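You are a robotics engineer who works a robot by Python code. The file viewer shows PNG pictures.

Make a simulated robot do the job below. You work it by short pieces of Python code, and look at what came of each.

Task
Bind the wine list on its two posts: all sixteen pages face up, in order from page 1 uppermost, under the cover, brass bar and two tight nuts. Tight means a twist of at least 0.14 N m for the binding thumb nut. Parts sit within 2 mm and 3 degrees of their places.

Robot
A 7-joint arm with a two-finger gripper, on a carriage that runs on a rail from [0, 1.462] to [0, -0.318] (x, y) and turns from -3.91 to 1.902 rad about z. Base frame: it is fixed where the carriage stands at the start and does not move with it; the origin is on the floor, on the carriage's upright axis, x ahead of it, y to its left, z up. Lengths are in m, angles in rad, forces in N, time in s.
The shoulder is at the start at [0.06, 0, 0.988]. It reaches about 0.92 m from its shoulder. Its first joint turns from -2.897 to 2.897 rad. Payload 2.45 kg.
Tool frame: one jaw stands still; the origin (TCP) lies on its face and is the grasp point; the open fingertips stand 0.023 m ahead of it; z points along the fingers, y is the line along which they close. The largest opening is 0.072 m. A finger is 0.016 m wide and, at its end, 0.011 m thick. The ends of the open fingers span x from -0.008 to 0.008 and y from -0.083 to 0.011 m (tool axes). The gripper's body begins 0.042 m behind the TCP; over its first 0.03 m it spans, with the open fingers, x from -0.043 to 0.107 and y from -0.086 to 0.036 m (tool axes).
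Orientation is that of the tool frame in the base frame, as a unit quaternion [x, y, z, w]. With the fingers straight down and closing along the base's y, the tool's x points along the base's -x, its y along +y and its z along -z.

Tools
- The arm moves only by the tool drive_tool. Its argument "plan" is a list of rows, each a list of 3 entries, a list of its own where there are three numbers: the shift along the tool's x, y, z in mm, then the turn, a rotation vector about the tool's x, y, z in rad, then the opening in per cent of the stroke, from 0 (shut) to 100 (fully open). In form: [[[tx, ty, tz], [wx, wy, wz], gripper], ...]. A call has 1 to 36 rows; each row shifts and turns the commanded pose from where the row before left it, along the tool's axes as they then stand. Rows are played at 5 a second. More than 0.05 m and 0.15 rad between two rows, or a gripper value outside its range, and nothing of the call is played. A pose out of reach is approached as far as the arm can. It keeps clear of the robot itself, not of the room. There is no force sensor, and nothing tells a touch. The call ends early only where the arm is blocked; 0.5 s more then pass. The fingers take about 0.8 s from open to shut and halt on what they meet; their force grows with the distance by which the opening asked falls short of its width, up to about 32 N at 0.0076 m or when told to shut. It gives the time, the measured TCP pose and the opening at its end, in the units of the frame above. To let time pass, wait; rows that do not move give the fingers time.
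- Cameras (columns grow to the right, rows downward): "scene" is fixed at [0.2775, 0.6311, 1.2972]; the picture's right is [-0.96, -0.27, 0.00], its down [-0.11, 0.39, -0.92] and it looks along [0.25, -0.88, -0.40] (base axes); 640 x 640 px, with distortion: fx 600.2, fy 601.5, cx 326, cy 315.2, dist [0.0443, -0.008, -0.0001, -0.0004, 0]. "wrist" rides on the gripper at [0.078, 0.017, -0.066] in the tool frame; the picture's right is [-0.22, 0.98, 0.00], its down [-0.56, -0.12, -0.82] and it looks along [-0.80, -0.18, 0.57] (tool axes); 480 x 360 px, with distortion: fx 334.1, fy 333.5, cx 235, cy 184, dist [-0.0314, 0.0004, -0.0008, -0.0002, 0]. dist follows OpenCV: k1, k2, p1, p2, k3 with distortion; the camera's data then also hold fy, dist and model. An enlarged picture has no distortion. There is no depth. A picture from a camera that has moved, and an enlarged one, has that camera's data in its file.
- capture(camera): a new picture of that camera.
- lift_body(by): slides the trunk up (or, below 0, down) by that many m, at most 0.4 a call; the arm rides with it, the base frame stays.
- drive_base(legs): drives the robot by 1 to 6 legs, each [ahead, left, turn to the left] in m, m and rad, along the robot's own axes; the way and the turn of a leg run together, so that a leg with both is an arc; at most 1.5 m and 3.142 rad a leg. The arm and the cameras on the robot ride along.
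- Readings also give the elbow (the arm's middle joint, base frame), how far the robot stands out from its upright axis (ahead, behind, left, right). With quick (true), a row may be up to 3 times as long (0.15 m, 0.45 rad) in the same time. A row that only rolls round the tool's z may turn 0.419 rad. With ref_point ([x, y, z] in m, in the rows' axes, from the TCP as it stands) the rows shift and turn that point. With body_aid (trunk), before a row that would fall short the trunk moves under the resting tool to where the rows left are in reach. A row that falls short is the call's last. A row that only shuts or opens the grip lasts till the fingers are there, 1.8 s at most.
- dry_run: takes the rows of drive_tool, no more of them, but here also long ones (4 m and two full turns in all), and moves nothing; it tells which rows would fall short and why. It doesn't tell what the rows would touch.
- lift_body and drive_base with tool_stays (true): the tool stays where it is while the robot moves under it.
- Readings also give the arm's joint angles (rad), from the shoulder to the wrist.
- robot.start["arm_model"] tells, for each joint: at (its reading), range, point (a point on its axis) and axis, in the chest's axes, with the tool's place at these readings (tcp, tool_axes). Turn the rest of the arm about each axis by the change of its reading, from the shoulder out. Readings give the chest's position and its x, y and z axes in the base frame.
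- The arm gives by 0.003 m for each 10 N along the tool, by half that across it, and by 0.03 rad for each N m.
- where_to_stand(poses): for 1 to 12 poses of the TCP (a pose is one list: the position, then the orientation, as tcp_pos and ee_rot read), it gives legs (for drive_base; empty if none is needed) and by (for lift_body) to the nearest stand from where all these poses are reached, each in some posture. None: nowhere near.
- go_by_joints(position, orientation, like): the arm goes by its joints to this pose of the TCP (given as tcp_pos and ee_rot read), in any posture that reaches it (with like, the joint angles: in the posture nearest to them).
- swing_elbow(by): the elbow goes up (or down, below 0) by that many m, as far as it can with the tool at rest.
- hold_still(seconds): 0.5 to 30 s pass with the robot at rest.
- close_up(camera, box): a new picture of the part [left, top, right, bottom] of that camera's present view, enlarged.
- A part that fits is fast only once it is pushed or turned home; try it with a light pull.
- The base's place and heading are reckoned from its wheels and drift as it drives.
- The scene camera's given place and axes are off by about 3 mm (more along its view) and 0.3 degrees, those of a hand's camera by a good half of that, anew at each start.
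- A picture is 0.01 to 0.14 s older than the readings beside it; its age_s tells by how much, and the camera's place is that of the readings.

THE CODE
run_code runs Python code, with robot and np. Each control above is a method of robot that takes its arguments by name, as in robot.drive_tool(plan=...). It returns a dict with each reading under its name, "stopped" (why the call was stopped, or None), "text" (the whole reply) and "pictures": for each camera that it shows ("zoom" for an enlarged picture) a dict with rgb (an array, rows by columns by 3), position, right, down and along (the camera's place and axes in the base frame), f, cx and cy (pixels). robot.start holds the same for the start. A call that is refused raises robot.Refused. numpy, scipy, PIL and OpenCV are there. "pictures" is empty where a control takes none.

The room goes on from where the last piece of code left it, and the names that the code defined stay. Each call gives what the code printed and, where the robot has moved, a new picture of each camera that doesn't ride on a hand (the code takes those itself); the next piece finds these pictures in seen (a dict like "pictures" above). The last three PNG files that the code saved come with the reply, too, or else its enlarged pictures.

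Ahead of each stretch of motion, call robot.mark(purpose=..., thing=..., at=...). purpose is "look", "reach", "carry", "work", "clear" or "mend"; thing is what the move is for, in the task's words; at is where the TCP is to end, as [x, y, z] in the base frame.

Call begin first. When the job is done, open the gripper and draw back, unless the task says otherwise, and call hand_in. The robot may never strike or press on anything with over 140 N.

Request:
begin()

```text
The code runs in /workdir/runs/start0.
time_s: 0.0
tcp_pos: [0.1762, -0.3946, 1.2123]
ee_rot: [0.0, 1.0, 0.0, 0.0]
gripper_width: 0.0719
joint angles: [0.785, 0.133, -0.576, 1.553, -0.48, 1.78, -1.918]
elbow: [0.1044, -0.0766, 1.3867]
trunk travel left (down, up): [-0.471, 0.119]
robot x, y, heading: [-0.0014, -0.0018, 0.001]
stands out: [0.236, 0.228, 1.672, 0.528]
chest position: [-0.0001, 0.0003, 0.9883]
chest axes: [[1.0, 0.0, 0.0], [0.0, 1.0, 0.0], [0.0, 0.0, 1.0]]
at 0 s; pictures: scene
```

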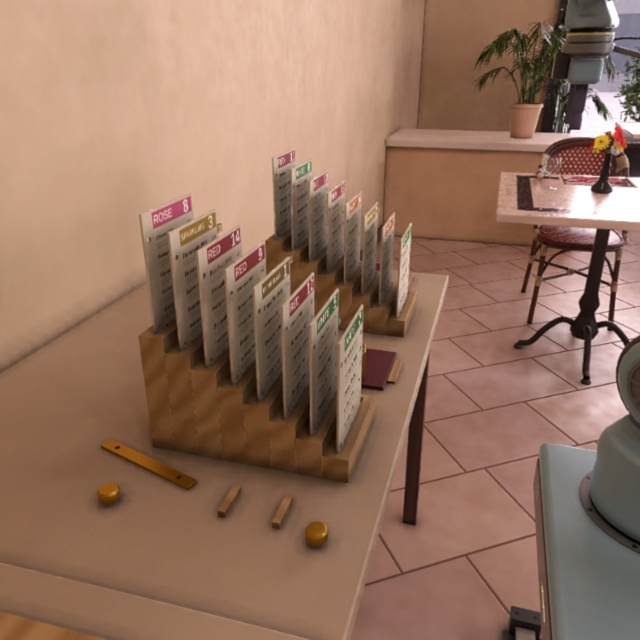

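```python
import json
from PIL import Image
print({k:v for k,v in robot.start.items() if k not in('pictures',)})
s=robot.start['pictures']
print({k:{a:b for a,b in v.items() if a!='rgb'} for k,v in s.items()})
w=robot.capture(camera='wrist')
print(w['text'])
Image.fromarray(w['pictures']['wrist']['rgb']).save('w.png')
z=robot.close_up(camera='scene',box=[120,170,400,450]);Image.fromarray(z['pictures']['zoom']['rgb']).save('z1.png')
print({a:b for a,b in z['pictures']['zoom'].items() if a!='rgb'}, z['pictures']['zoom']['rgb'].shape)
z=robot.close_up(camera='scene',box=[250,135,450,335]);Image.fromarray(z['pictures']['zoom']['rgb']).save('z2.png')
```

```text
{'stopped': None, 'text': 'time_s: 0.0\ntcp_pos: [0.1762, -0.3946, 1.2123]\nee_rot: [0.0, 1.0, 0.0, 0.0]\ngripper_width: 0.0719\njoint angles: [0.785, 0.133, -0.576, 1.553, -0.48, 1.78, -1.918]\nelbow: [0.1044, -0.0766, 1.3867]\ntrunk travel left (down, up): [-0.471, 0.119]\nrobot x, y, heading: [-0.0014, -0.0018, 0.001]\nstands out: [0.236, 0.228, 1.672, 0.528]\nchest position: [-0.0001, 0.0003, 0.9883]\nchest axes: [[1.0, 0.0, 0.0], [0.0, 1.0, 0.0], [0.0, 0.0, 1.0]]', 'time_s': 0.0, 'tcp_pos': [0.1762, -0.3946, 1.2123], 'ee_rot': [0.0, 1.0, 0.0, 0.0], 'gripper_width': 0.0719, 'joint angles': [0.785, 0.133, -0.576, 1.553, -0.48, 1.78, -1.918], 'elbow': [0.1044, -0.0766, 1.3867], 'trunk travel left (down, up)': [-0.471, 0.119], 'robot x, y, heading': [-0.0014, -0.0018, 0.001], 'stands out': [0.236, 0.228, 1.672, 0.528], 'chest position': [-0.0001, 0.0003, 0.9883], 'chest axes': [[1.0, 0.0, 0.0], [0.0, 1.0, 0.0], [0.0, 0.0, 1.0]], 'arm_model': {'at': [0.7854, 0.13352, -0.57613, 1.55282, -0.48066, 1.78093, -1.91777], 'range': [[-2.86234, 2.86234], [-1.46608, 2.05949], [-2.56563, 2.56563], [0.03491, 2.56563], [-2.86234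, 2.86234], [-2.86234, 2.86234], [-3.00197, 3.00197]], 'point': [[0.06, 0.0, -0.1684], [0.06, 0.0, 0.0], [0.0715, -0.0114, 0.1207], [0.1059, -0.0754, 0.398], [0.1306, -0.1794, 0.4263], [0.1756, -0.3942, 0.4057], [0.1756, -0.3942, 0.3357]], 'axis': [[0.0, 0.0, -1.0], [0.7071, 0.7071, 0.0], [0.0941, -0.0941, 0.9911], [0.9748, 0.2112, -0.0725], [0.2042, -0.9744, -0.0937], [0.8144, -0.2946, -0.5], [0.0001, -0.0001, -1.0]], 'slides': [False, False, False, False, False, False, False], 'tcp': [0.1756, -0.3942, 0.2241], 'tool_axes': [[-1.0, 0.0001, -0.0001], [0.0001, 1.0, -0.0001], [0.0001, -0.0001, -1.0]]}}
{'scene': {'position': array([0.2775, 0.6311, 1.2972]), 'right': array([-0.9619, -0.2735,  0.    ]), 'down': array([-0.1097,  0.3857, -0.9161]), 'along': array([ 0.2505, -0.8812, -0.401 ]), 'f': 600.2, 'cx': 326.0, 'cy': 315.2, 'fy': 601.5, 'dist': array([ 0.0443, -0.008 , -0.0001, -0.0004,  0.    ]), 'model': 'radial', 'age_s': 0.064}, 'wrist': {'position': array([ 0.0987, -0.3752,  1.2775]), 'right': array([ 0.2175,  0.976 , -0.0025]), 'down': array([ 0.5604, -0.1229,  0.8191]), 'along': array([ 0.7992, -0.1795, -0.5736]), 'f': 334.1, 'cx': 235.0, 'cy': 184.0, 'fy': 333.5, 'dist': array([-0.0314,  0.0004, -0.0008, -0.0002,  0.    ]), 'model': 'radial', 'age_s': 0.033}}
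taken
{'position': array([0.2775, 0.6311, 1.2972]), 'right': array([-0.9619, -0.2735,  0.    ]), 'down': array([-0.1097,  0.3857, -0.9161]), 'along': array([ 0.2505, -0.8812, -0.401 ]), 'f': 1377.4, 'cx': 470.1, 'cy': 331.7, 'age_s': 0.064} (640, 640, 3)
at 0 s; pictures: w.png, z1.png, z2.png
```

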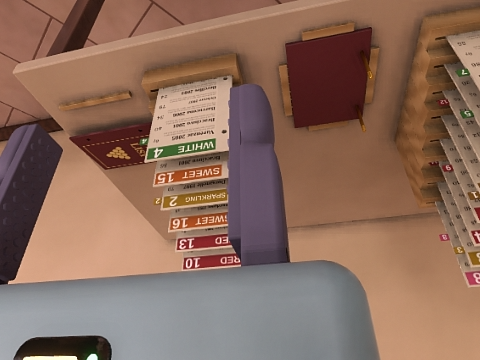

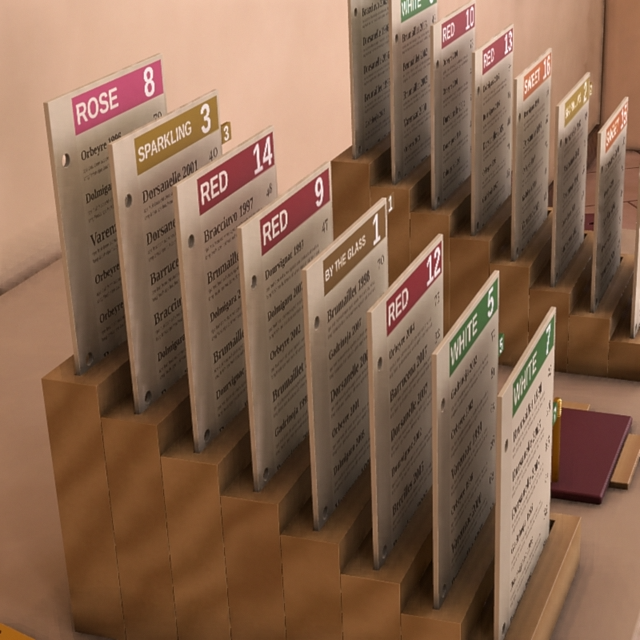

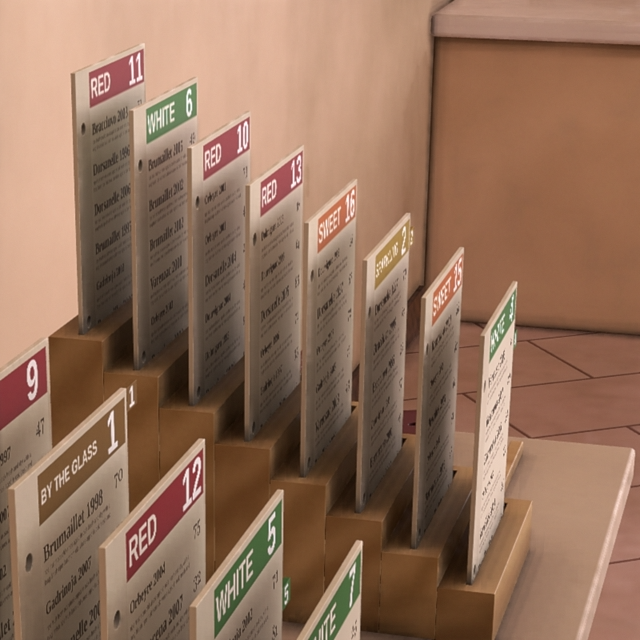

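```python
def zoom(cam,box,name,rot=False):
    z=robot.close_up(camera=cam,box=box)['pictures']['zoom']
    im=Image.fromarray(z['rgb'])
    if rot: im=im.rotate(180)
    im.save(name); return z
zA=zoom('wrist',[260,10,420,150],'z1.png')
zB=zoom('wrist',[40,40,260,280],'z2.png')
zC=zoom('scene',[80,400,360,580],'z3.png')
for z in (zA,zB,zC): print(z['rgb'].shape,{a:b for a,b in z.items() if a!='rgb'})
```

```text
(358, 480, 3) {'position': array([ 0.0987, -0.3752,  1.2775]), 'right': array([ 0.2175,  0.976 , -0.0025]), 'down': array([ 0.5604, -0.1229,  0.8191]), 'along': array([ 0.7992, -0.1795, -0.5736]), 'f': 836.0, 'cx': -27.2, 'cy': 443.7, 'age_s': 0.033}
(358, 480, 3) {'position': array([ 0.0987, -0.3752,  1.2775]), 'right': array([ 0.2175,  0.976 , -0.0025]), 'down': array([ 0.5604, -0.1229,  0.8191]), 'along': array([ 0.7992, -0.1795, -0.5736]), 'f': 490.6, 'cx': 366.9, 'cy': 214.9, 'age_s': 0.033}
(640, 640, 3) {'position': array([0.2775, 0.6311, 1.2972]), 'right': array([-0.9619, -0.2735,  0.    ]), 'down': array([-0.1097,  0.3857, -0.9161]), 'along': array([ 0.2505, -0.8812, -0.401 ]), 'f': 1381.9, 'cx': 561.7, 'cy': -78.4, 'age_s': 0.064}
at 0 s; pictures: z1.png, z2.png, z3.png
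```

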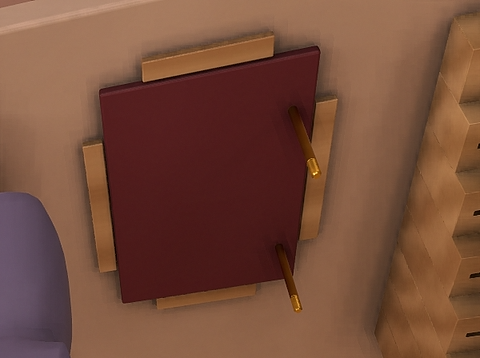

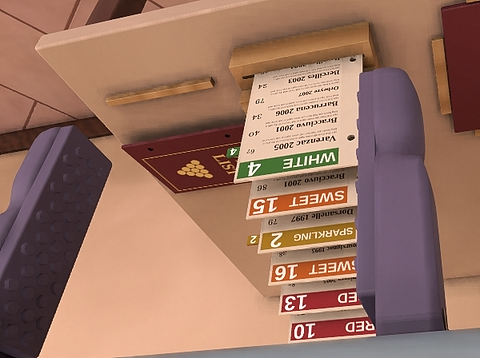

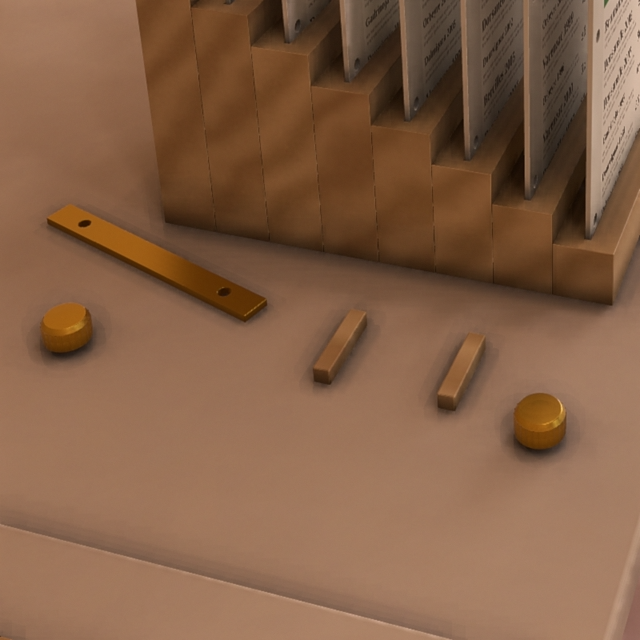

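```python
import cv2
from scipy.spatial.transform import Rotation as Rot
from scipy.optimize import least_squares
np.set_printoptions(precision=4,suppress=True,linewidth=160)
def ray(p,u,v):
    fy=p.get('fy',p['f'])
    if 'dist' in p:
        K=np.array([[p['f'],0,p['cx']],[0,fy,p['cy']],[0,0,1]])
        x,y=cv2.undistortPoints(np.array([[[u,v]]],float),K,np.array(p['dist']))[0,0]
    else: x,y=(u-p['cx'])/p['f'],(v-p['cy'])/fy
    d=np.array(p['along'])+x*np.array(p['right'])+y*np.array(p['down'])
    return np.array(p['position']),d/np.linalg.norm(d)
def proj(p,P):
    P=np.atleast_2d(P)-p['position']
    z=P@p['along'];x=P@p['right']/z;y=P@p['down']/z
    if 'dist' in p:
        k1,k2,p1,p2,k3=p['dist'];r2=x*x+y*y;c=1+k1*r2+k2*r2*r2
        x,y=x*c+2*p1*x*y+p2*(r2+2*x*x),y*c+p1*(r2+2*y*y)+2*p2*x*y
    return np.stack([p['cx']+p['f']*x,p['cy']+p.get('fy',p['f'])*y],-1)
def onz(p,u,v,z):
    o,d=ray(p,u,v);return o+d*(z-o[2])/d[2]
def tri(*obs):
    A=np.zeros((3,3));b=np.zeros(3);R=[]
    for p,u,v in obs:
        o,d=ray(p,u,v);M=np.eye(3)-np.outer(d,d);A+=M;b+=M@o;R.append((o,M))
    X=np.linalg.solve(A,b);return X,[round(float(np.linalg.norm(M@(X-o)))*1000,2) for o,M in R]
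S0=robot.start['pictures']['scene'];W0=robot.start['pictures']['wrist']
zD=zoom('scene',[335,305,441,411],'z1.png')
zE=zoom('scene',[345,205,451,311],'z2.png')
zF=zoom('wrist',[380,0,480,300],'z3.png')
```

```text
at 0 s; pictures: z1.png, z2.png, z3.png
```

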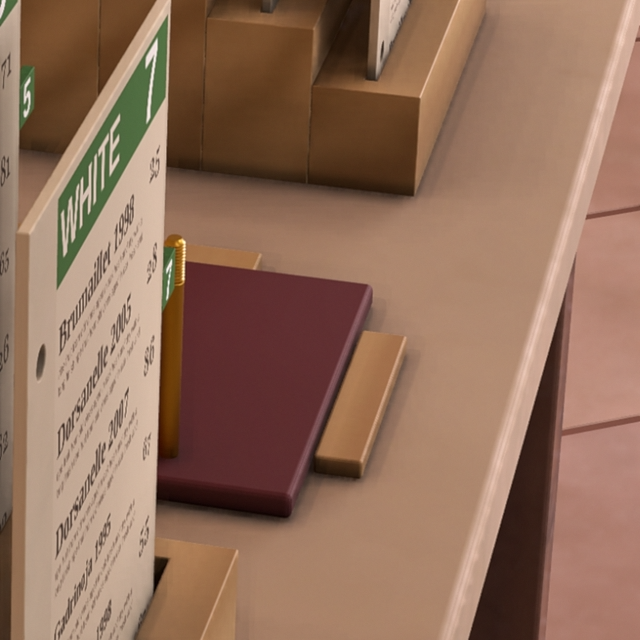

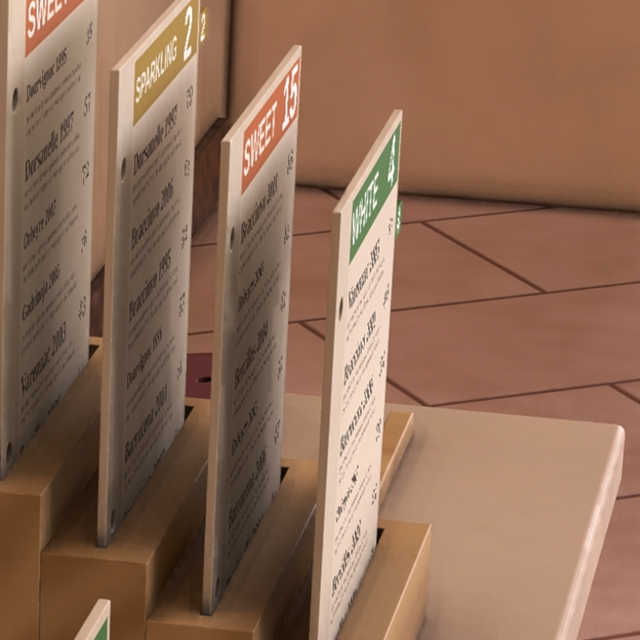

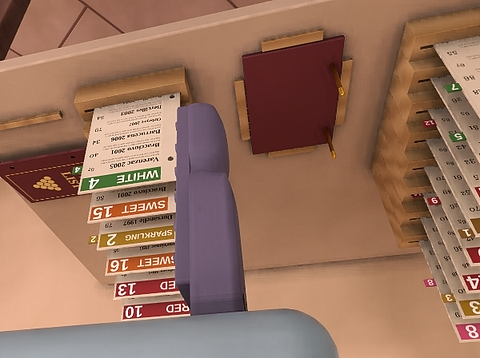

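```python
print('board R',tri((zD,371,286),(zA,100,90)))
print('board L',tri((zD,291,497),(zA,319,47)))
print('post tip',tri((zD,176,237),(zA,316,174)))
print('post base',tri((zD,168,455),(zA,294,110)))
print('p4 top right',tri((zE,401,110),(zB,234,183)))
print('p4 top left',tri((zE,338,211),(zB,358,166)))
print('p15 top right',tri((zE,300,45),(zB,246,220)))
print('p4 hole',tri((zE,340,308),(zB,351,137)))
print('rack front left top',tri((zD,419,97),(zB,368,38)))
print('table corner',tri((zE,622,428),(zB,36,45)))
```

```text
board R (array([ 0.4217, -0.3643,  0.7834]), [2.96, 2.96])
board L (array([ 0.4211, -0.2304,  0.7845]), [2.82, 2.82])
post tip (array([ 0.459 , -0.2433,  0.8535]), [2.0, 2.0])
post base (array([ 0.4596, -0.2419,  0.7863]), [1.43, 1.43])
p4 top right (array([ 0.4403, -0.5869,  0.9729]), [0.55, 0.55])
p4 top left (array([ 0.4413, -0.4609,  0.973 ]), [0.66, 0.66])
p15 top right (array([ 0.4762, -0.587 ,  0.9932]), [0.64, 0.64])
p4 hole (array([ 0.4392, -0.4679,  0.9381]), [0.87, 0.87])
rack front left top (array([ 0.4219, -0.4471,  0.8118]), [2.45, 2.45])
table corner (array([ 0.3719, -0.8466,  0.7717]), [1.95, 1.95])
at 0 s; pictures: none, as the robot has not moved
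```

```python
zt=0.774
for n,(u,v) in dict(b1=(100,90),b2=(319,47),b3=(122,303),b4=(292,281),pb1=(294,110),pb2=(280,247)).items(): print(n,onz(zA,u,v,0.784))
for n,(u,v) in dict(t1=(316,174),t2=(298,309)).items(): print(n,onz(zA,u,v,0.853))
for n,(u,v) in dict(c1=(121,147),c2=(176,193),h1=(170,149),h2=(227,138),s1=(106,100),s2=(212,80)).items(): print(n,onz(zB,u,v,0.78))
for n,(u,v) in dict(bar1=(47,213),bar2=(72,204),bar3=(266,299),bar4=(246,314),h1=(84,223),h2=(223,291)).items(): print(n,onz(zC,u,v,zt+0.004))
for n,(u,v) in dict(n1=(66,318),n2=(540,409)).items(): print(n,onz(zC,u,v,zt+0.018))
for n,(u,v) in dict(s1a=(322,382),s1b=(357,322),s2a=(446,409),s2b=(476,346),rackF=(612,303),rackB=(165,222)).items(): print(n,onz(zC,u,v,zt))
for n,(u,v) in dict(tabl=(347,636),tabl2=(0,372),tabl3=(140,287),tabl4=(0,565)).items(): print(n,onz(S0,u,v,zt))
print('p7 TL',onz(S0,339,343,0.973),'p7 TR',onz(S0,363,305,0.973),'p8 TL',onz(S0,140,214,0.973+.14),'p8 TR',onz(S0,191,194,0.973+.14))
print('p11 TL',onz(S0,273,158,0.973+.14),'p11 TR',onz(S0,295,149,0.973+.14))
print(robot.where_to_stand(poses=[[0.6,-0.28,0.86]+list(Rot.from_matrix(np.array([[0,1,0],[0,0,-1],[-1,0,0]]).T).as_quat())])['text'])
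```

```text
b1 [ 0.4178 -0.3639  0.784 ]
b2 [ 0.418  -0.2302  0.784 ]
b3 [ 0.6142 -0.3645  0.784 ]
b4 [ 0.6186 -0.2292  0.784 ]
pb1 [ 0.4595 -0.2413  0.784 ]
pb2 [ 0.5794 -0.2414  0.784 ]
t1 [ 0.4568 -0.2432  0.853 ]
t2 [ 0.5754 -0.243   0.853 ]
c1 [ 0.5432 -0.848   0.78  ]
c2 [ 0.6618 -0.8275  0.78  ]
h1 [ 0.5627 -0.7795  0.78  ]
h2 [ 0.5594 -0.6863  0.78  ]
s1 [ 0.4583 -0.8113  0.78  ]
s2 [ 0.4581 -0.6581  0.78  ]
bar1 [0.7892 0.0212 0.778 ]
bar2 [0.7797 0.0084 0.778 ]
bar3 [0.6174 0.0592 0.778 ]
bar4 [0.6223 0.0742 0.778 ]
h1 [0.7606 0.024  0.778 ]
h2 [0.6448 0.0595 0.778 ]
n1 [0.7068 0.1193 0.792 ]
n2 [0.4358 0.1142 0.792 ]
s1a [0.5596 0.1086 0.774 ]
s1b [0.5611 0.0588 0.774 ]
s2a [0.4887 0.1092 0.774 ]
s2b [0.4895 0.0593 0.774 ]
rackF [0.4257 0.0032 0.774 ]
rackB [0.7158 0.0044 0.774 ]
tabl [0.3718 0.2243 0.774 ]
tabl2 [ 1.0906 -0.1203  0.774 ]
tabl3 [ 1.0841 -0.5589  0.774 ]
tabl4 [0.7628 0.2405 0.774 ]
p7 TL [ 0.4417 -0.0046  0.973 ] p7 TR [ 0.4399 -0.1297  0.973 ] p8 TL [ 0.6978 -0.0094  1.113 ] p8 TR [ 0.6913 -0.13    1.113 ]
p11 TL [ 0.69  -0.455  1.113] p11 TR [ 0.6863 -0.574   1.113 ]
legs: None
by: None
at 0 s; pictures: scene
```

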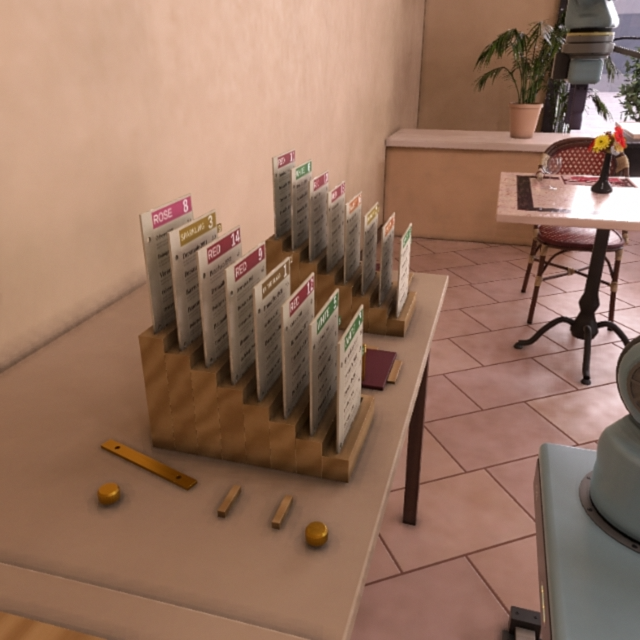

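```python
import time
AM=robot.start['arm_model']
q0=np.array(AM['at']);PT=np.array(AM['point']);AX=np.array(AM['axis']);AX/=np.linalg.norm(AX,axis=1)[:,None]
LIM=np.array(AM['range']);TCP0=np.array(AM['tcp']);R0=Rot.from_matrix(np.array(AM['tool_axes']).T).as_matrix()
def fk(q,chest=np.array([0,0,0.9883]),pts=False):
    R=np.eye(3);t=np.zeros(3);P=[];A=[]
    for i in range(7):
        P.append(R@PT[i]+t+chest);A.append(R@AX[i])
        Ri=Rot.from_rotvec(AX[i]*(q[i]-q0[i])).as_matrix()
        t=t+R@(PT[i]-Ri@PT[i]);R=R@Ri
    p=R@TCP0+t+chest
    return (p,R@R0,np.array(P),np.array(A)) if pts else (p,R@R0)
def ik(p,R,qi,chest=np.array([0,0,0.9883]),w3=0.02):
    def f(q):
        pp,RR=fk(q,chest)
        return np.r_[(pp-p)*10,Rot.from_matrix(RR@R.T).as_rotvec(),w3*q[2]]
    s=least_squares(f,np.clip(qi,LIM[:,0]+1e-3,LIM[:,1]-1e-3),bounds=(LIM[:,0],LIM[:,1]))
    return s.x,np.linalg.norm(s.fun[:6])
def Rm(x=None,y=None,z=None):
    x,y,z=[None if a is None else np.array(a,float)/np.linalg.norm(a) for a in (x,y,z)]
    if x is None:x=np.cross(y,z)
    if y is None:y=np.cross(z,x)
    return np.array([x,y,z]).T
R_pickR=Rm(y=[1,0,0],z=[0,-1,0]);R_insR=Rm(y=[-1,0,0],z=[0,-1,0])
R_pickL=Rm(y=[1,0,0],z=[0,1,0]);R_insL=Rm(y=[-1,0,0],z=[0,1,0])
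R_top=Rm(y=[-1,0,0],z=[0,0,-1]);R_place=Rm(y=[0,0,-1],z=[1,0,0])
rng=np.random.default_rng(0)
def allsol(p,R,chest):
    out=[]
    for s6 in(1.5,-1.5):
      for s5 in(-1.5,1.5):
        for s7 in(-1.5,1.5):
            q,e=ik(np.array(p),R,np.array([0.4,0.6,0,1.5,s5,s6,s7]),chest)
            if e<0.01 and not any(np.abs(q-o).max()<0.2 for o in out): out.append(q)
    return out
for ch in ([0,0,0.9883],[0,-0.1,1.08]):
  ch=np.array(ch);print('chest',ch)
  for n,p,R in [('pickR3',[.549,-.466,.938],R_pickR),('pickR7',[.692,-.466,1.02],R_pickR),('insR',[.549,-.466,.938],R_insR),('topR',[.549,-.52,1.036],R_top),('place',[.42,-.297,.83],R_place),('pickL0',[.44,-.125,.915],R_pickL),('pickL7',[.692,-.125,1.02],R_pickL),('insL',[.62,-.125,.98],R_insL),('topL',[.62,-.07,1.076],R_top)]:
    for q in allsol(p,R,ch): print(n,q.round(2),'elbow',fk(q,ch,True)[2][3].round(2))
```

```text
chest [0.     0.     0.9883]
pickR3 [ 0.53  0.97 -0.    1.59 -2.47  1.54  2.17] elbow [ 0.37 -0.18  1.19]
pickR3 [ 0.53  0.97 -0.    1.59  1.57 -1.54 -0.07] elbow [ 0.37 -0.18  1.19]
pickR3 [1.08 1.23 0.97 1.59 2.86 2.28 1.34] elbow [ 0.27 -0.33  1.1 ]
pickR3 [-0.17  1.7  -1.58  1.59 -2.86 -0.17 -1.64] elbow [0.46 0.03 0.94]
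pickR7 [ 0.42  1.13 -0.    0.88 -2.16  1.41  1.65] elbow [ 0.41 -0.16  1.13]
pickR7 [ 0.42  1.13 -0.    0.88  1.78 -1.41 -0.69] elbow [ 0.41 -0.16  1.13]
pickR7 [0.79 1.39 1.23 0.88 2.86 1.96 1.06] elbow [ 0.37 -0.26  1.05]
pickR7 [ 0.03  1.54 -1.62  0.88 -2.86 -0.77 -1.46] elbow [ 0.46 -0.05  1.  ]
insR [ 0.53  0.97 -0.    1.59 -2.47  1.54 -0.97] elbow [ 0.37 -0.18  1.19]
insR [ 0.01  1.19 -0.88  1.59  1.75 -0.8   3.  ] elbow [ 0.45 -0.03  1.12]
insR [ 1.08  1.23  0.97  1.59  2.86  2.28 -1.8 ] elbow [ 0.27 -0.33  1.1 ]
place [ 1.03  1.05  0.    2.28 -0.35 -2.06 -1.05] elbow [ 0.25 -0.32  1.16]
place [ 1.03  1.05 -0.    2.28  1.41  2.06  0.71] elbow [ 0.25 -0.32  1.16]
pickL0 [ 0.68  0.91 -0.    1.89  0.12  2.23 -0.53] elbow [ 0.33 -0.22  1.21]
pickL0 [ 0.68  0.91  0.    1.89 -1.42 -2.23 -2.08] elbow [ 0.33 -0.22  1.21]
pickL7 [ 0.45  1.17 -0.    0.8   0.3   2.63  0.05] elbow [ 0.41 -0.17  1.11]
pickL7 [ 0.45  1.17  0.    0.8  -0.67 -2.63 -0.92] elbow [ 0.41 -0.17  1.11]
insL [ 0.71  1.07  0.4   1.25  0.23  2.17 -3.  ] elbow [ 0.35 -0.23  1.15]
insL [ 0.5   1.03 -0.    1.25  0.22  2.53  2.93] elbow [ 0.38 -0.18  1.16]
insL [ 0.5   1.03  0.    1.25 -0.91 -2.53  1.8 ] elbow [ 0.38 -0.18  1.16]
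topL [ 0.12  0.55  0.    1.32 -0.44  1.52 -2.14] elbow [ 0.3  -0.03  1.32]
topL [-0.52  1.13 -1.72  1.32  0.34  2.28  3.  ] elbow [0.4  0.15 1.17]
topL [ 0.12  0.55 -0.    1.32 -2.7  -1.52  1.89] elbow [ 0.3  -0.03  1.32]
topL [ 0.74  1.25  1.9   1.32  2.85 -2.55 -3.  ] elbow [ 0.37 -0.23  1.13]
topL [ 0.77  0.92  1.4   1.32  2.86 -1.94  2.71] elbow [ 0.32 -0.2   1.23]
chest [ 0.   -0.1   1.08]
pickR3 [ 0.36  1.1  -0.    1.71 -2.45  1.75  2.28] elbow [ 0.41 -0.23  1.23]
pickR3 [ 0.36  1.1  -0.    1.71  1.77 -1.75  0.22] elbow [ 0.41 -0.23  1.23]
pickR3 [0.85 1.28 0.74 1.71 2.86 2.56 1.46] elbow [ 0.34 -0.38  1.17]
pickR7 [ 0.28  1.17 -0.    1.12 -2.24  1.62  1.82] elbow [ 0.43 -0.21  1.2 ]
pickR7 [ 0.28  1.17 -0.    1.12  1.87 -1.62 -0.35] elbow [ 0.43 -0.21  1.2 ]
pickR7 [0.69 1.39 1.   1.12 2.86 2.3  1.16] elbow [ 0.39 -0.33  1.13]
pickR7 [-0.21  1.69 -1.6   1.12 -2.86 -0.77 -1.32] elbow [ 0.46 -0.05  1.03]
insR [ 0.36  1.1  -0.    1.71 -2.45  1.75 -0.86] elbow [ 0.41 -0.23  1.23]
insR [-0.28  1.47 -1.04  1.7   2.06 -0.66  3.  ] elbow [ 0.46 -0.02  1.1 ]
insR [ 0.85  1.28  0.74  1.71  2.86  2.56 -1.68] elbow [ 0.34 -0.38  1.17]
insR [ 0.36  1.1  -0.    1.7   1.77 -1.75 -2.92] elbow [ 0.41 -0.23  1.23]
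topR [ 0.71  0.86  0.    1.13 -0.38  1.36 -2.66] elbow [ 0.31 -0.32  1.32]
topR [ 0.27  1.09 -1.08  1.13  0.41  1.66  3.  ] elbow [ 0.41 -0.23  1.25]
topR [ 0.71  0.86 -0.    1.13 -2.76 -1.36  1.24] elbow [ 0.31 -0.32  1.32]
topR [ 1.09  1.01  0.87  1.13  2.86 -1.55  1.73] elbow [ 0.25 -0.4   1.28]
place [ 0.83  1.37  0.    2.33  0.08 -2.51 -1.01] elbow [ 0.33 -0.4   1.13]
place [0.83 1.37 0.   2.33 1.23 2.51 0.14] elbow [ 0.33 -0.4   1.13]
pickL0 [ 0.5   1.08  0.    2.    0.44  1.95 -0.59] elbow [ 0.39 -0.28  1.24]
pickL0 [ 0.5   1.08  0.    2.   -1.43 -1.95 -2.46] elbow [ 0.39 -0.28  1.24]
pickL7 [ 0.32  1.19 -0.    1.08  0.54  2.28  0.03] elbow [ 0.43 -0.22  1.2 ]
pickL7 [ 0.32  1.19  0.    1.08 -0.95 -2.28 -1.46] elbow [ 0.43 -0.22  1.2 ]
insL [ 0.62  1.17  0.46  1.42  0.42  1.8  -3.  ] elbow [ 0.39 -0.31  1.21]
insL [ 0.35  1.11 -0.    1.42  0.49  2.21  2.93] elbow [ 0.42 -0.23  1.22]
insL [ 0.35  1.11  0.    1.42 -1.08 -2.21  1.36] elbow [ 0.42 -0.23  1.22]
topL [-0.05  0.61  0.    1.5  -0.33  1.21 -1.85] elbow [ 0.32 -0.09  1.39]
topL [-0.72  1.39 -1.84  1.5   0.53  2.35  3.  ] elbow [0.38 0.13 1.16]
topL [ 0.5   0.8   0.97  1.5   2.86 -1.42  2.55] elbow [ 0.34 -0.22  1.35]
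topL [-0.05  0.61 -0.    1.5  -2.81 -1.21  1.96] elbow [ 0.32 -0.09  1.39]
topL [ 0.63  1.33  1.76  1.5   2.59 -2.22 -3.  ] elbow [ 0.4  -0.3   1.18]
at 0 s; pictures: none, as the robot has not moved
```

```python
from scipy.spatial.transform import Slerp
def ikc(p,R,q,chest,q3=0.0,it=30):
    q=q.copy();q[2]=q3;idx=[0,1,3,4,5,6]
    for _ in range(it):
        pp,RR,P,A=fk(q,chest,True)
        e=np.r_[p-pp,Rot.from_matrix(R@RR.T).as_rotvec()]
        if np.linalg.norm(e)<1e-6:break
        J=np.array([np.r_[np.cross(A[i],pp-P[i]),A[i]] for i in idx]).T
        dq=np.linalg.solve(J.T@J+1e-5*np.eye(6),J.T@e)
        q[idx]+=dq*min(1,0.3/np.abs(dq).max())
    return q,np.linalg.norm(e)
def seg(a,b,n=20):
    s=Slerp([0,1],Rot.from_matrix([a[1],b[1]]))
    return [(np.array(a[0])*(1-t)+np.array(b[0])*t,s(t).as_matrix()) for t in np.linspace(0,1,n+1)[1:]]
Rz=lambda a:Rot.from_rotvec([0,0,a]).as_matrix()
Ry=lambda a:Rot.from_rotvec([0,a,0]).as_matrix()
Rx=lambda a:Rot.from_rotvec([a,0,0]).as_matrix()
for ch in ([0,-0.06,1.05],[0,-0.12,1.0],[0,-0.12,1.06],[0,-0.18,1.0]):
    ch=np.array(ch);print('chest',ch)
    W=[('pickL7',[.692,-.0,1.02],R_pickR),('upL',[.692,0,1.22],R_pickR),('mid',[.6,-.25,1.25],R_pickR@Rz(-1.57)),('above',[.549,-.466,1.17],R_insR),('ins',[.549,-.466,.938],R_insR),('top',[.549,-.524,1.036],R_top),('lift',[.549,-.524,1.08],R_top),('p45',[.46,-.45,1.2],Ry(-.785)@R_top),('p90',[.42,-.33,1.05],R_place),('place',[.42,-.297,.82],R_place),('back',[.385,-.297,.82],R_place)]
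    q,e=ik(np.array(W[0][1]),W[0][2],np.array([0,1,0,1,-2.2,1.5,2]),ch)
    print(W[0][0],q.round(2),round(e,3))
    for a,b in zip(W[:-1],W[1:]):
        Q=[]
        for p,R in seg(a[1:],b[1:]):
            q,e=ikc(p,R,q,ch);Q.append(q)
        Q=np.array(Q);print(b[0],q.round(2),round(e,3),'j7min',Q[:,6].min().round(2),'j6min',Q[:,5].min().round(2))
r=robot.dry_run(plan=[[[0,0,50],[0,0,0],100]]);print(r)
```

```text
chest [ 0.   -0.06  1.05]
pickL7 [-0.36  1.17 -0.    1.01 -2.25  2.38  1.31] 0.0
upL [-0.36  0.95  0.    0.85 -2.47  2.49  0.83] 0.0 j7min 0.83 j6min 2.39
mid [ 0.02  0.54  0.    1.56 -2.19  1.89 -0.08] 0.0 j7min -0.08 j6min 1.89
above [ 0.43  0.63  0.    1.67 -2.3   1.49 -1.23] 0.0 j7min -1.23 j6min 1.49
ins [ 0.43  1.05  0.    1.67 -2.48  1.68 -0.89] 0.0 j7min -1.21 j6min 1.5
top [ 0.76  0.94  0.    0.87 -0.47  1.58 -2.8 ] 0.0 j7min -2.8 j6min 0.82
lift [ 0.76  0.93  0.    0.77 -0.54  1.74 -2.87] 0.0 j7min -2.87 j6min 1.59
p45 [ 0.96  0.32  0.    1.67  0.61  1.   -3.29] 0.0 j7min -3.29 j6min 1.0
p90 [ 0.99  0.58  0.    2.47  1.57  1.84 -5.21] 0.0 j7min -5.21 j6min 0.92
place [ 0.93  1.28  0.    2.3   1.32  2.31 -5.92] 0.0 j7min -5.92 j6min 1.87
back [ 1.03  1.3   0.    2.35  1.21  2.3  -6.  ] 0.0 j7min -6.0 j6min 2.3
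chest [ 0.   -0.12  1.  ]
pickL7 [-0.45  1.18 -0.    0.82 -2.44  2.6   0.98] 0.0
upL [-0.45  1.16  0.    0.24 -2.79  2.69  0.24] 0.0 j7min 0.24 j6min 2.61
mid [-0.1   0.5   0.    1.46 -2.22  2.04 -0.29] 0.0 j7min -0.29 j6min 2.04
above [ 0.32  0.52  0.    1.7  -2.23  1.56 -1.36] 0.0 j7min -1.36 j6min 1.56
ins [ 0.32  0.92  0.    1.79 -2.4   1.73 -0.94] 0.0 j7min -1.34 j6min 1.57
top [ 0.69  0.77  0.    1.06 -0.46  1.56 -2.72] 0.0 j7min -2.72 j6min 0.91
lift [ 0.69  0.76  0.    0.94 -0.53  1.73 -2.79] 0.0 j7min -2.79 j6min 1.57
p45 [ 0.88  0.17  0.    1.72  0.53  1.01 -3.14] 0.0 j7min -3.14 j6min 1.01
p90 [ 0.87  0.38  0.    2.6   1.72  1.76 -5.13] 0.0 j7min -5.13 j6min 0.87
place [ 0.78  1.19  0.    2.51  1.24  2.56 -6.16] 0.0 j7min -6.16 j6min 1.81
back [ 0.89  1.23  0.    2.57  1.1   2.58 -6.3 ] 0.0 j7min -6.3 j6min 2.56
chest [ 0.   -0.12  1.06]
pickL7 [-0.45  1.27 -0.    0.81 -2.37  2.56  1.1 ] 0.0
upL [-0.45  1.07  0.    0.63 -2.66  2.7   0.56] 0.0 j7min 0.56 j6min 2.56
mid [-0.1   0.55  0.    1.56 -2.2   2.03 -0.13] 0.0 j7min -0.13 j6min 2.03
above [ 0.32  0.6   0.    1.76 -2.28  1.61 -1.23] 0.0 j7min -1.23 j6min 1.61
ins [ 0.32  1.05  0.    1.75 -2.42  1.76 -0.87] 0.0 j7min -1.21 j6min 1.61
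top [ 0.69  0.81  0.    1.16 -0.39  1.38 -2.65] 0.0 j7min -2.65 j6min 0.82
lift [ 0.69  0.78  0.    1.09 -0.44  1.51 -2.7 ] 0.0 j7min -2.7 j6min 1.38
p45 [ 0.88  0.21  0.    1.85  0.7   0.87 -3.28] 0.0 j7min -3.28 j6min 0.87
p90 [ 0.87  0.59  0.    2.61  1.63  1.97 -5.41] 0.0 j7min -5.41 j6min 0.82
place [ 0.78  1.36  0.    2.39  1.17  2.63 -6.26] 0.0 j7min -6.26 j6min 2.01
back [ 0.89  1.4   0.    2.44  1.04  2.63 -6.38] 0.0 j7min -6.38 j6min 2.63
chest [ 0.   -0.18  1.  ]
pickL7 [-0.53  1.34 -0.06  0.46 -2.68  2.86  0.53] 0.0
upL [-0.52  1.3   0.   -0.04 -3.06  2.88 -0.1 ] 0.027 j7min -0.1 j6min 2.88
mid [-0.2   1.58  0.   -1.   -2.44  2.07 -1.7 ] 0.0 j7min -1.7 j6min 2.07
above [ 0.21  1.82  0.   -1.34 -1.94  1.78 -3.22] 0.0 j7min -3.22 j6min 1.78
ins [ 0.21  2.3   0.   -1.43 -1.95  1.69 -2.79] 0.0 j7min -3.21 j6min 1.69
top [ 0.61  1.57  0.   -0.82 -1.45  3.01 -3.63] 0.319 j7min -3.88 j6min 1.76
lift [ 0.61  1.46  0.   -0.72 -1.45  3.01 -3.63] 0.324 j7min -3.63 j6min 3.01
p45 [ 0.79  1.46  0.   -1.43 -0.68  3.01 -3.05] 0.253 j7min -3.61 j6min 3.01
p90 [ 0.7   2.19  0.   -2.31  0.02  2.03 -2.18] 0.0 j7min -3.02 j6min 2.03
place [ 0.58  3.1   0.   -2.18  0.56  0.99 -2.46] 0.0 j7min -2.46 j6min 0.99
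back [ 0.68  3.18  0.   -2.24  0.66  1.05 -2.56] 0.0 j7min -2.56 j6min 0.99
{'stopped': None, 'text': 'every row is in reach', 'every row is in reach': '', 'pictures': {}}
at 0 s; pictures: scene
```

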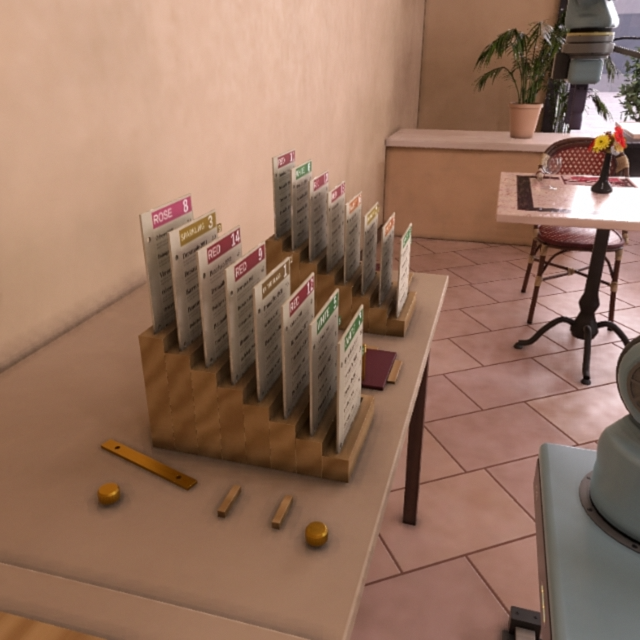

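```python
robot.mark(purpose='reach',thing='page 16',at=[0.549,-0.466,0.938])
r=robot.drive_base(legs=[[0,-0.09,0]]);print(r['text'])
r=robot.lift_body(by=0.07);print(r['text'])
W1=robot.capture(camera='wrist')['pictures']['wrist']
Image.fromarray(W1['rgb']).resize((960,720),Image.LANCZOS).save('w.png')
zG=zoom('wrist',[60,70,220,190],'z1.png')
```

```text
time_s: 1.3
tcp_pos: [0.1752, -0.4819, 1.2132]
ee_rot: [0.0, 1.0, 0.0, 0.0]
gripper_width: 0.0719
joint angles: [0.785, 0.133, -0.576, 1.553, -0.48, 1.78, -1.918]
elbow: [0.1058, -0.1649, 1.3872]
trunk travel left (down, up): [-0.471, 0.119]
robot x, y, heading: [0.0005, -0.0889, 0.002]
stands out: [0.236, 0.228, 1.76, 0.48]
chest position: [-0.0008, -0.0878, 0.9869]
chest axes: [[1.0, 0.0, 0.0], [0.0, 1.0, 0.0002], [0.0, -0.0002, 1.0]]
time_s: 2.7
tcp_pos: [0.1769, -0.4838, 1.282]
ee_rot: [0.0, 1.0, 0.0, 0.0]
gripper_width: 0.0719
joint angles: [0.785, 0.133, -0.574, 1.555, -0.48, 1.778, -1.916]
elbow: [0.1069, -0.1632, 1.4563]
trunk travel left (down, up): [-0.541, 0.049]
robot x, y, heading: [0.0005, -0.0893, 0.002]
stands out: [0.236, 0.228, 1.761, 0.48]
chest position: [-0.0007, -0.0873, 1.0591]
chest axes: [[1.0, 0.0, 0.0], [0.0, 1.0, 0.0], [0.0, 0.0, 1.0]]
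at 3 s; pictures: scene, w.png, z1.png
```

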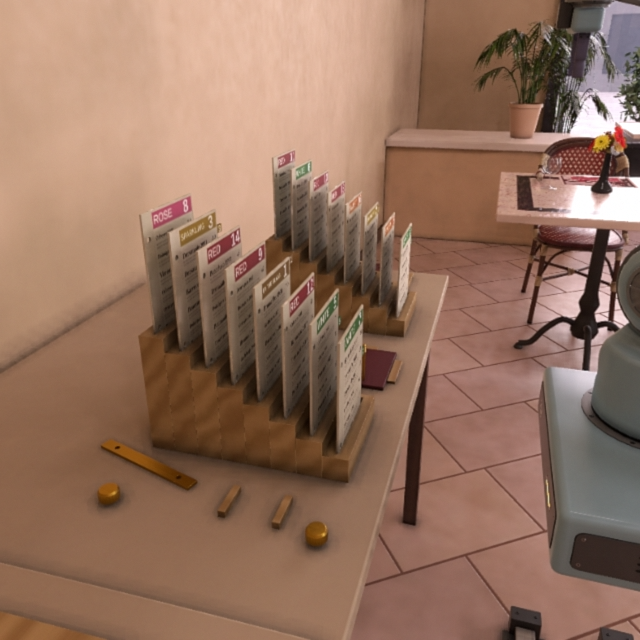

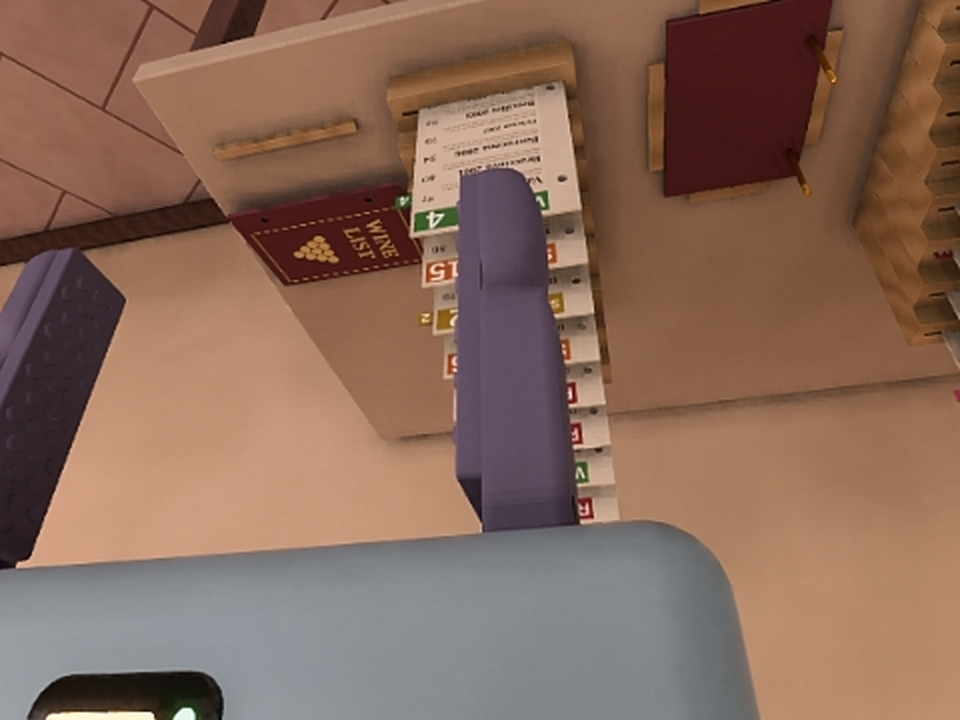

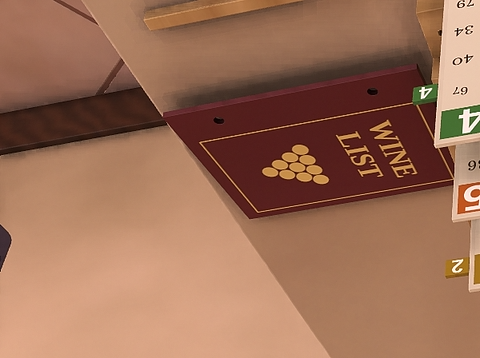

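```python
print({k:v for k,v in r.items() if k not in('text','pictures')})
print('c near-right',tri((zG,163,113),(zB,121,147)), onz(zG,163,113,.786))
print('c far-right',tri((zG,249,219),(zB,176,193)), onz(zG,249,219,.778))
print('h1',tri((zG,218,120),(zB,170,149)),onz(zG,218,120,.786))
print('h2',tri((zG,372,91),(zB,227,138)),onz(zG,372,91,.786))
print('near-left',onz(zG,417,65,.786))
zH=zoom('wrist',[105,85,185,145],'z1.png')
zI=zoom('wrist',[160,75,240,135],'z2.png')
zJ=zoom('scene',[370,250,430,310],'z3.png')
```

```text
{'stopped': None, 'time_s': 2.7, 'tcp_pos': [0.1769, -0.4838, 1.282], 'ee_rot': [0.0, 1.0, 0.0, 0.0], 'gripper_width': 0.0719, 'joint angles': [0.785, 0.133, -0.574, 1.555, -0.48, 1.778, -1.916], 'elbow': [0.1069, -0.1632, 1.4563], 'trunk travel left (down, up)': [-0.541, 0.049], 'robot x, y, heading': [0.0005, -0.0893, 0.002], 'stands out': [0.236, 0.228, 1.761, 0.48], 'chest position': [-0.0007, -0.0873, 1.0591], 'chest axes': [[1.0, 0.0, 0.0], [0.0, 1.0, 0.0], [0.0, 0.0, 1.0]]}
c near-right (array([ 0.5231, -0.8288,  0.8001]), [1.71, 1.71]) [ 0.5321 -0.8383  0.786 ]
c far-right (array([ 0.676 , -0.8401,  0.766 ]), [1.29, 1.29]) [ 0.6624 -0.8325  0.778 ]
h1 (array([ 0.6399, -0.8593,  0.6846]), [10.54, 10.54]) [ 0.5473 -0.8015  0.786 ]
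h2 (array([ 0.5347, -0.6718,  0.8036]), [2.32, 2.32]) [ 0.546  -0.6791  0.786 ]
near-left [ 0.5306 -0.6399  0.786 ]
at 3 s; pictures: z1.png, z2.png, z3.png
```

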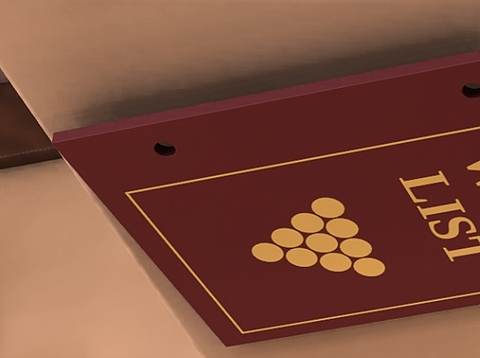

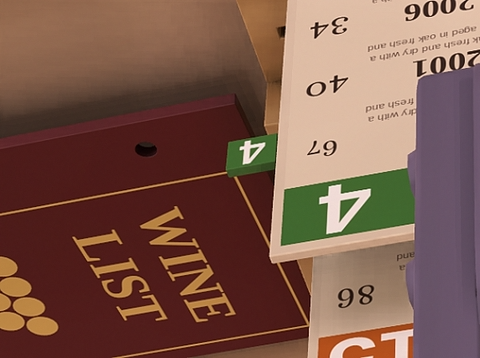

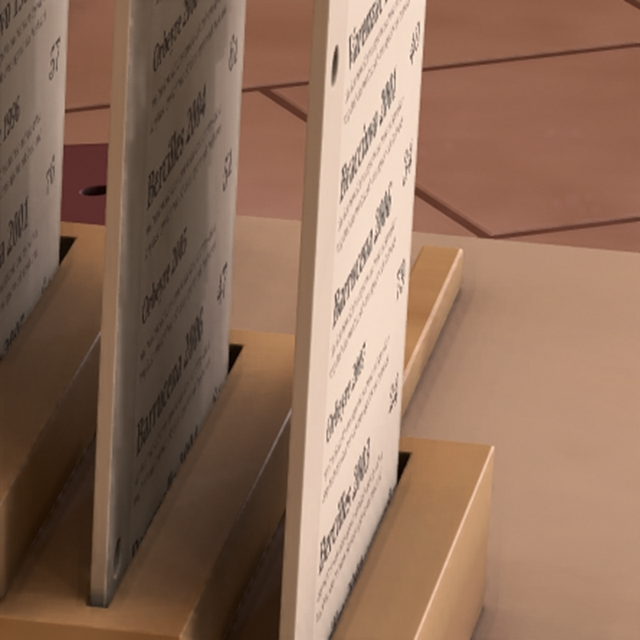

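```python
CH=np.array([0.0,-0.0885,1.0585])
class St: pass
st=St(); st.p=np.array([0.1762,-0.4832,1.2823]); st.R=Rot.from_quat([0,1,0,0]).as_matrix(); st.g=100; st.last=r; st.log=[]
def samples(wps,start=None,smooth=2.0):
    # wps: (p,R,grip,v,w) ; v in m/row, w in rad/row
    p,R,g=start if start is not None else (st.p,st.R,st.g)
    T=[0];Ps=[np.array(p,float)];Rs=[R];Gs=[g]
    for w in wps:
        p2=Ps[-1] if w[0] is None else np.array(w[0],float);R2=Rs[-1] if w[1] is None else w[1]
        g2=Gs[-1] if len(w)<3 or w[2] is None else w[2]
        v=w[3] if len(w)>3 and w[3] else 0.046; om=w[4] if len(w)>4 else 0.142
        d=max(np.linalg.norm(p2-Ps[-1])/v,Rot.from_matrix(R2@Rs[-1].T).magnitude()/om,0.3)
        T.append(T[-1]+d);Ps.append(p2);Rs.append(R2);Gs.append(g2)
    T=np.array(T);n=int(np.ceil(T[-1]+smooth-1e-6));T*= (n-smooth)/T[-1]
    sl=Slerp(T,Rot.from_matrix(Rs));Ps=np.array(Ps);out=[]
    for i in range(1,n+1):
        ts=np.clip(np.linspace(i-smooth,i,21),0,T[-1])
        pp=np.array([np.interp(ts,T,Ps[:,k]).mean() for k in range(3)])
        out.append((pp,sl(ts).mean().as_matrix(),float(np.interp(ts,T,Gs).mean())))
    return out
def torows(S,start=None):
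    p,R=(st.p,st.R) if start is None else start[:2];rows=[]
    for pp,RR,g in S:
        rows.append([[float(a) for a in R.T@(pp-p)*1000],[float(a) for a in Rot.from_matrix(R.T@RR).as_rotvec()],float(np.clip(g,0,100))]);p,R=pp,RR
    return rows
def report(r,tag=''):
    st.last=r
    Rmz=Rot.from_quat(r['ee_rot']).as_matrix()
    e=(np.array(r['tcp_pos'])-st.p)*1000;er=Rot.from_matrix(Rmz@st.R.T).as_rotvec()*1000
    st.log.append((tag,st.p.copy(),st.R.copy(),r['tcp_pos'],r['ee_rot'],r['joint angles']))
    print(tag,'t',r['time_s'],'tcp',r['tcp_pos'],'err mm',e.round(1),'mrad',er.round(0),'w',r['gripper_width'],'q',r['joint angles'],'elb',np.round(r['elbow'],2),'chz',r['chest position'][2],'STOP '+str(r['stopped']) if r['stopped'] else '')
def play(S,tag='',check=True):
    while S:
        part,S=S[:36],S[36:]
        rows=torows(part)
        if check:
            d=robot.dry_run(plan=rows)['text']
            if 'every row is in reach' not in d: raise RuntimeError(d)
        r=robot.drive_tool(plan=rows)
        st.p,st.R,st.g=part[-1]
        if r['stopped'] or not S: report(r,tag)
        if r['stopped']: print(r['text']); raise RuntimeError('stopped')
    return r
def go(wps,tag='',smooth=2.0,check=True): return play(samples(wps,smooth=smooth),tag,check)
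def grip(g,tag='grip'):
    r=robot.drive_tool(plan=[[[0,0,0],[0,0,0],g]]);st.g=g;report(r,tag);return r
def wr(name=None,scale=2):
    p=robot.capture(camera='wrist')['pictures']['wrist']
    if name: Image.fromarray(p['rgb']).resize((480*scale,360*scale),Image.LANCZOS).save(name)
    return p
def simq(S,q=None):
    q=np.array(st.last['joint angles']) if q is None else q;Q=[]
    for p,R,g in S:
        q,e=ikc(p,R,q,CH,q3=q[2]*0.9);Q.append(np.r_[q,e])
    return np.array(Q)
R_downR=Rm(y=[1,0,0],z=[0,0,-1])   # camera looks to -y
RA=Rz(-0.35)@st.R
S=samples([([0.42,-0.33,1.10],RA,35)])
print(simq(S).round(2))
r=play(S,'A');print(r['text']);print(r['pictures'].keys())
WA=wr('w.png')
```

```text
[[ 0.81  0.12 -0.52  1.58 -0.48  1.75 -1.86  0.  ]
 [ 0.78  0.11 -0.46  1.65 -0.46  1.68 -1.72  0.  ]
 [ 0.73  0.1  -0.42  1.73 -0.43  1.58 -1.54  0.  ]
 [ 0.68  0.1  -0.38  1.79 -0.4   1.49 -1.36  0.  ]
 [ 0.62  0.12 -0.34  1.84 -0.36  1.41 -1.2   0.  ]
 [ 0.57  0.14 -0.31  1.88 -0.33  1.33 -1.04  0.  ]
 [ 0.51  0.18 -0.27  1.91 -0.29  1.25 -0.9   0.  ]
 [ 0.46  0.23 -0.25  1.92 -0.26  1.18 -0.75  0.  ]
 [ 0.43  0.27 -0.22  1.92 -0.24  1.13 -0.65  0.  ]
 [ 0.43  0.28 -0.2   1.91 -0.24  1.12 -0.61  0.  ]]
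A t 5.5 tcp [0.4211, -0.3295, 1.1008] err mm [1.1 0.5 0.8] mrad [ 4. -3.  2.] w 0.0247 q [0.316, 0.29, -0.335, 1.911, -0.187, 1.122, -0.663] elb [ 0.2  -0.15  1.44] chz 1.0591 
time_s: 5.5
tcp_pos: [0.4211, -0.3295, 1.1008]
ee_rot: [0.173, 0.985, 0.002, 0.001]
gripper_width: 0.0247
joint angles: [0.316, 0.29, -0.335, 1.911, -0.187, 1.122, -0.663]
elbow: [0.1965, -0.1478, 1.4368]
joints allow a turn about the tool's z of: [5.76, -2.618]
trunk travel left (down, up): [-0.541, 0.049]
robot x, y, heading: [0.0005, -0.0893, 0.002]
stands out: [0.485, 0.228, 1.761, 0.439]
chest position: [-0.0007, -0.0873, 1.0591]
chest axes: [[1.0, 0.0, 0.0], [0.0, 1.0, 0.0], [0.0, 0.0, 1.0]]
dict_keys([])
at 5 s; pictures: scene, w.png
```

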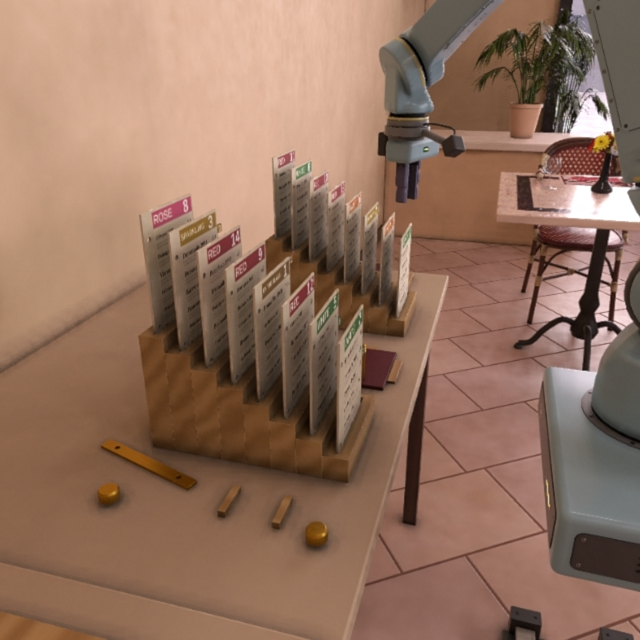

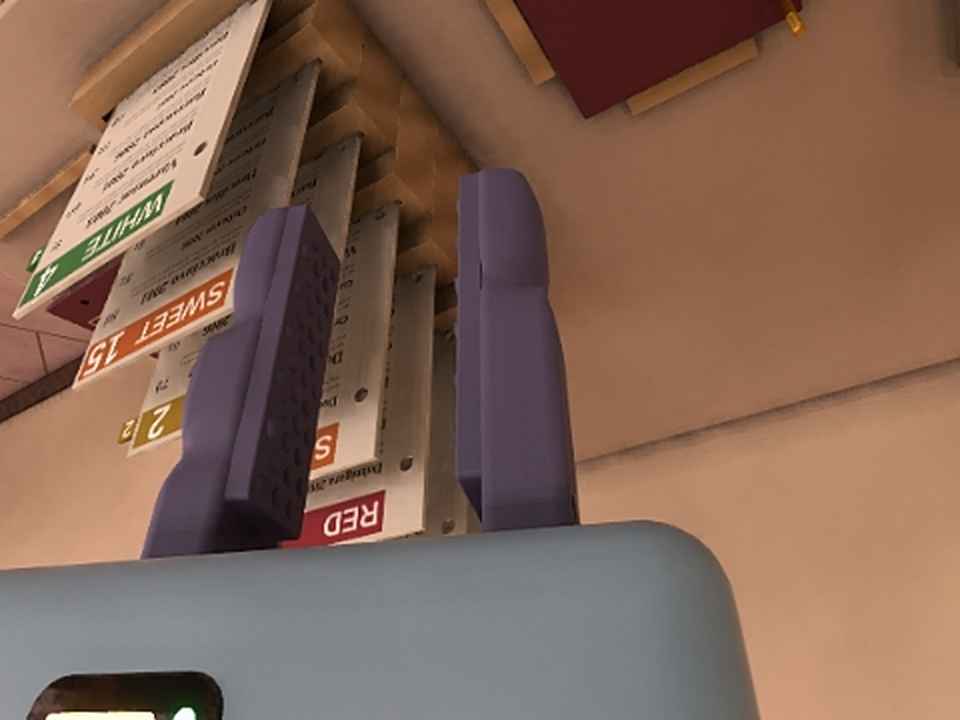

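```python
zK=zoom('scene',[330,20,520,210],'z1.png')
zL=zoom('wrist',[240,0,420,135],'z2.png')
zM=zoom('wrist',[80,0,260,135],'z3.png')
SA=seen['scene']
print(proj(zK,[st.p,st.p+[0,0,0.042],st.p+[0,0,0.072],st.p+[0,0,.1816],st.p-[0,0,.023]]))
```

```text
[[252.2865 555.5247]
 [257.0241 465.0315]
 [260.5129 398.3929]
 [274.0613 139.6076]
 [249.7617 603.7502]]
at 5 s; pictures: z1.png, z2.png, z3.png
```

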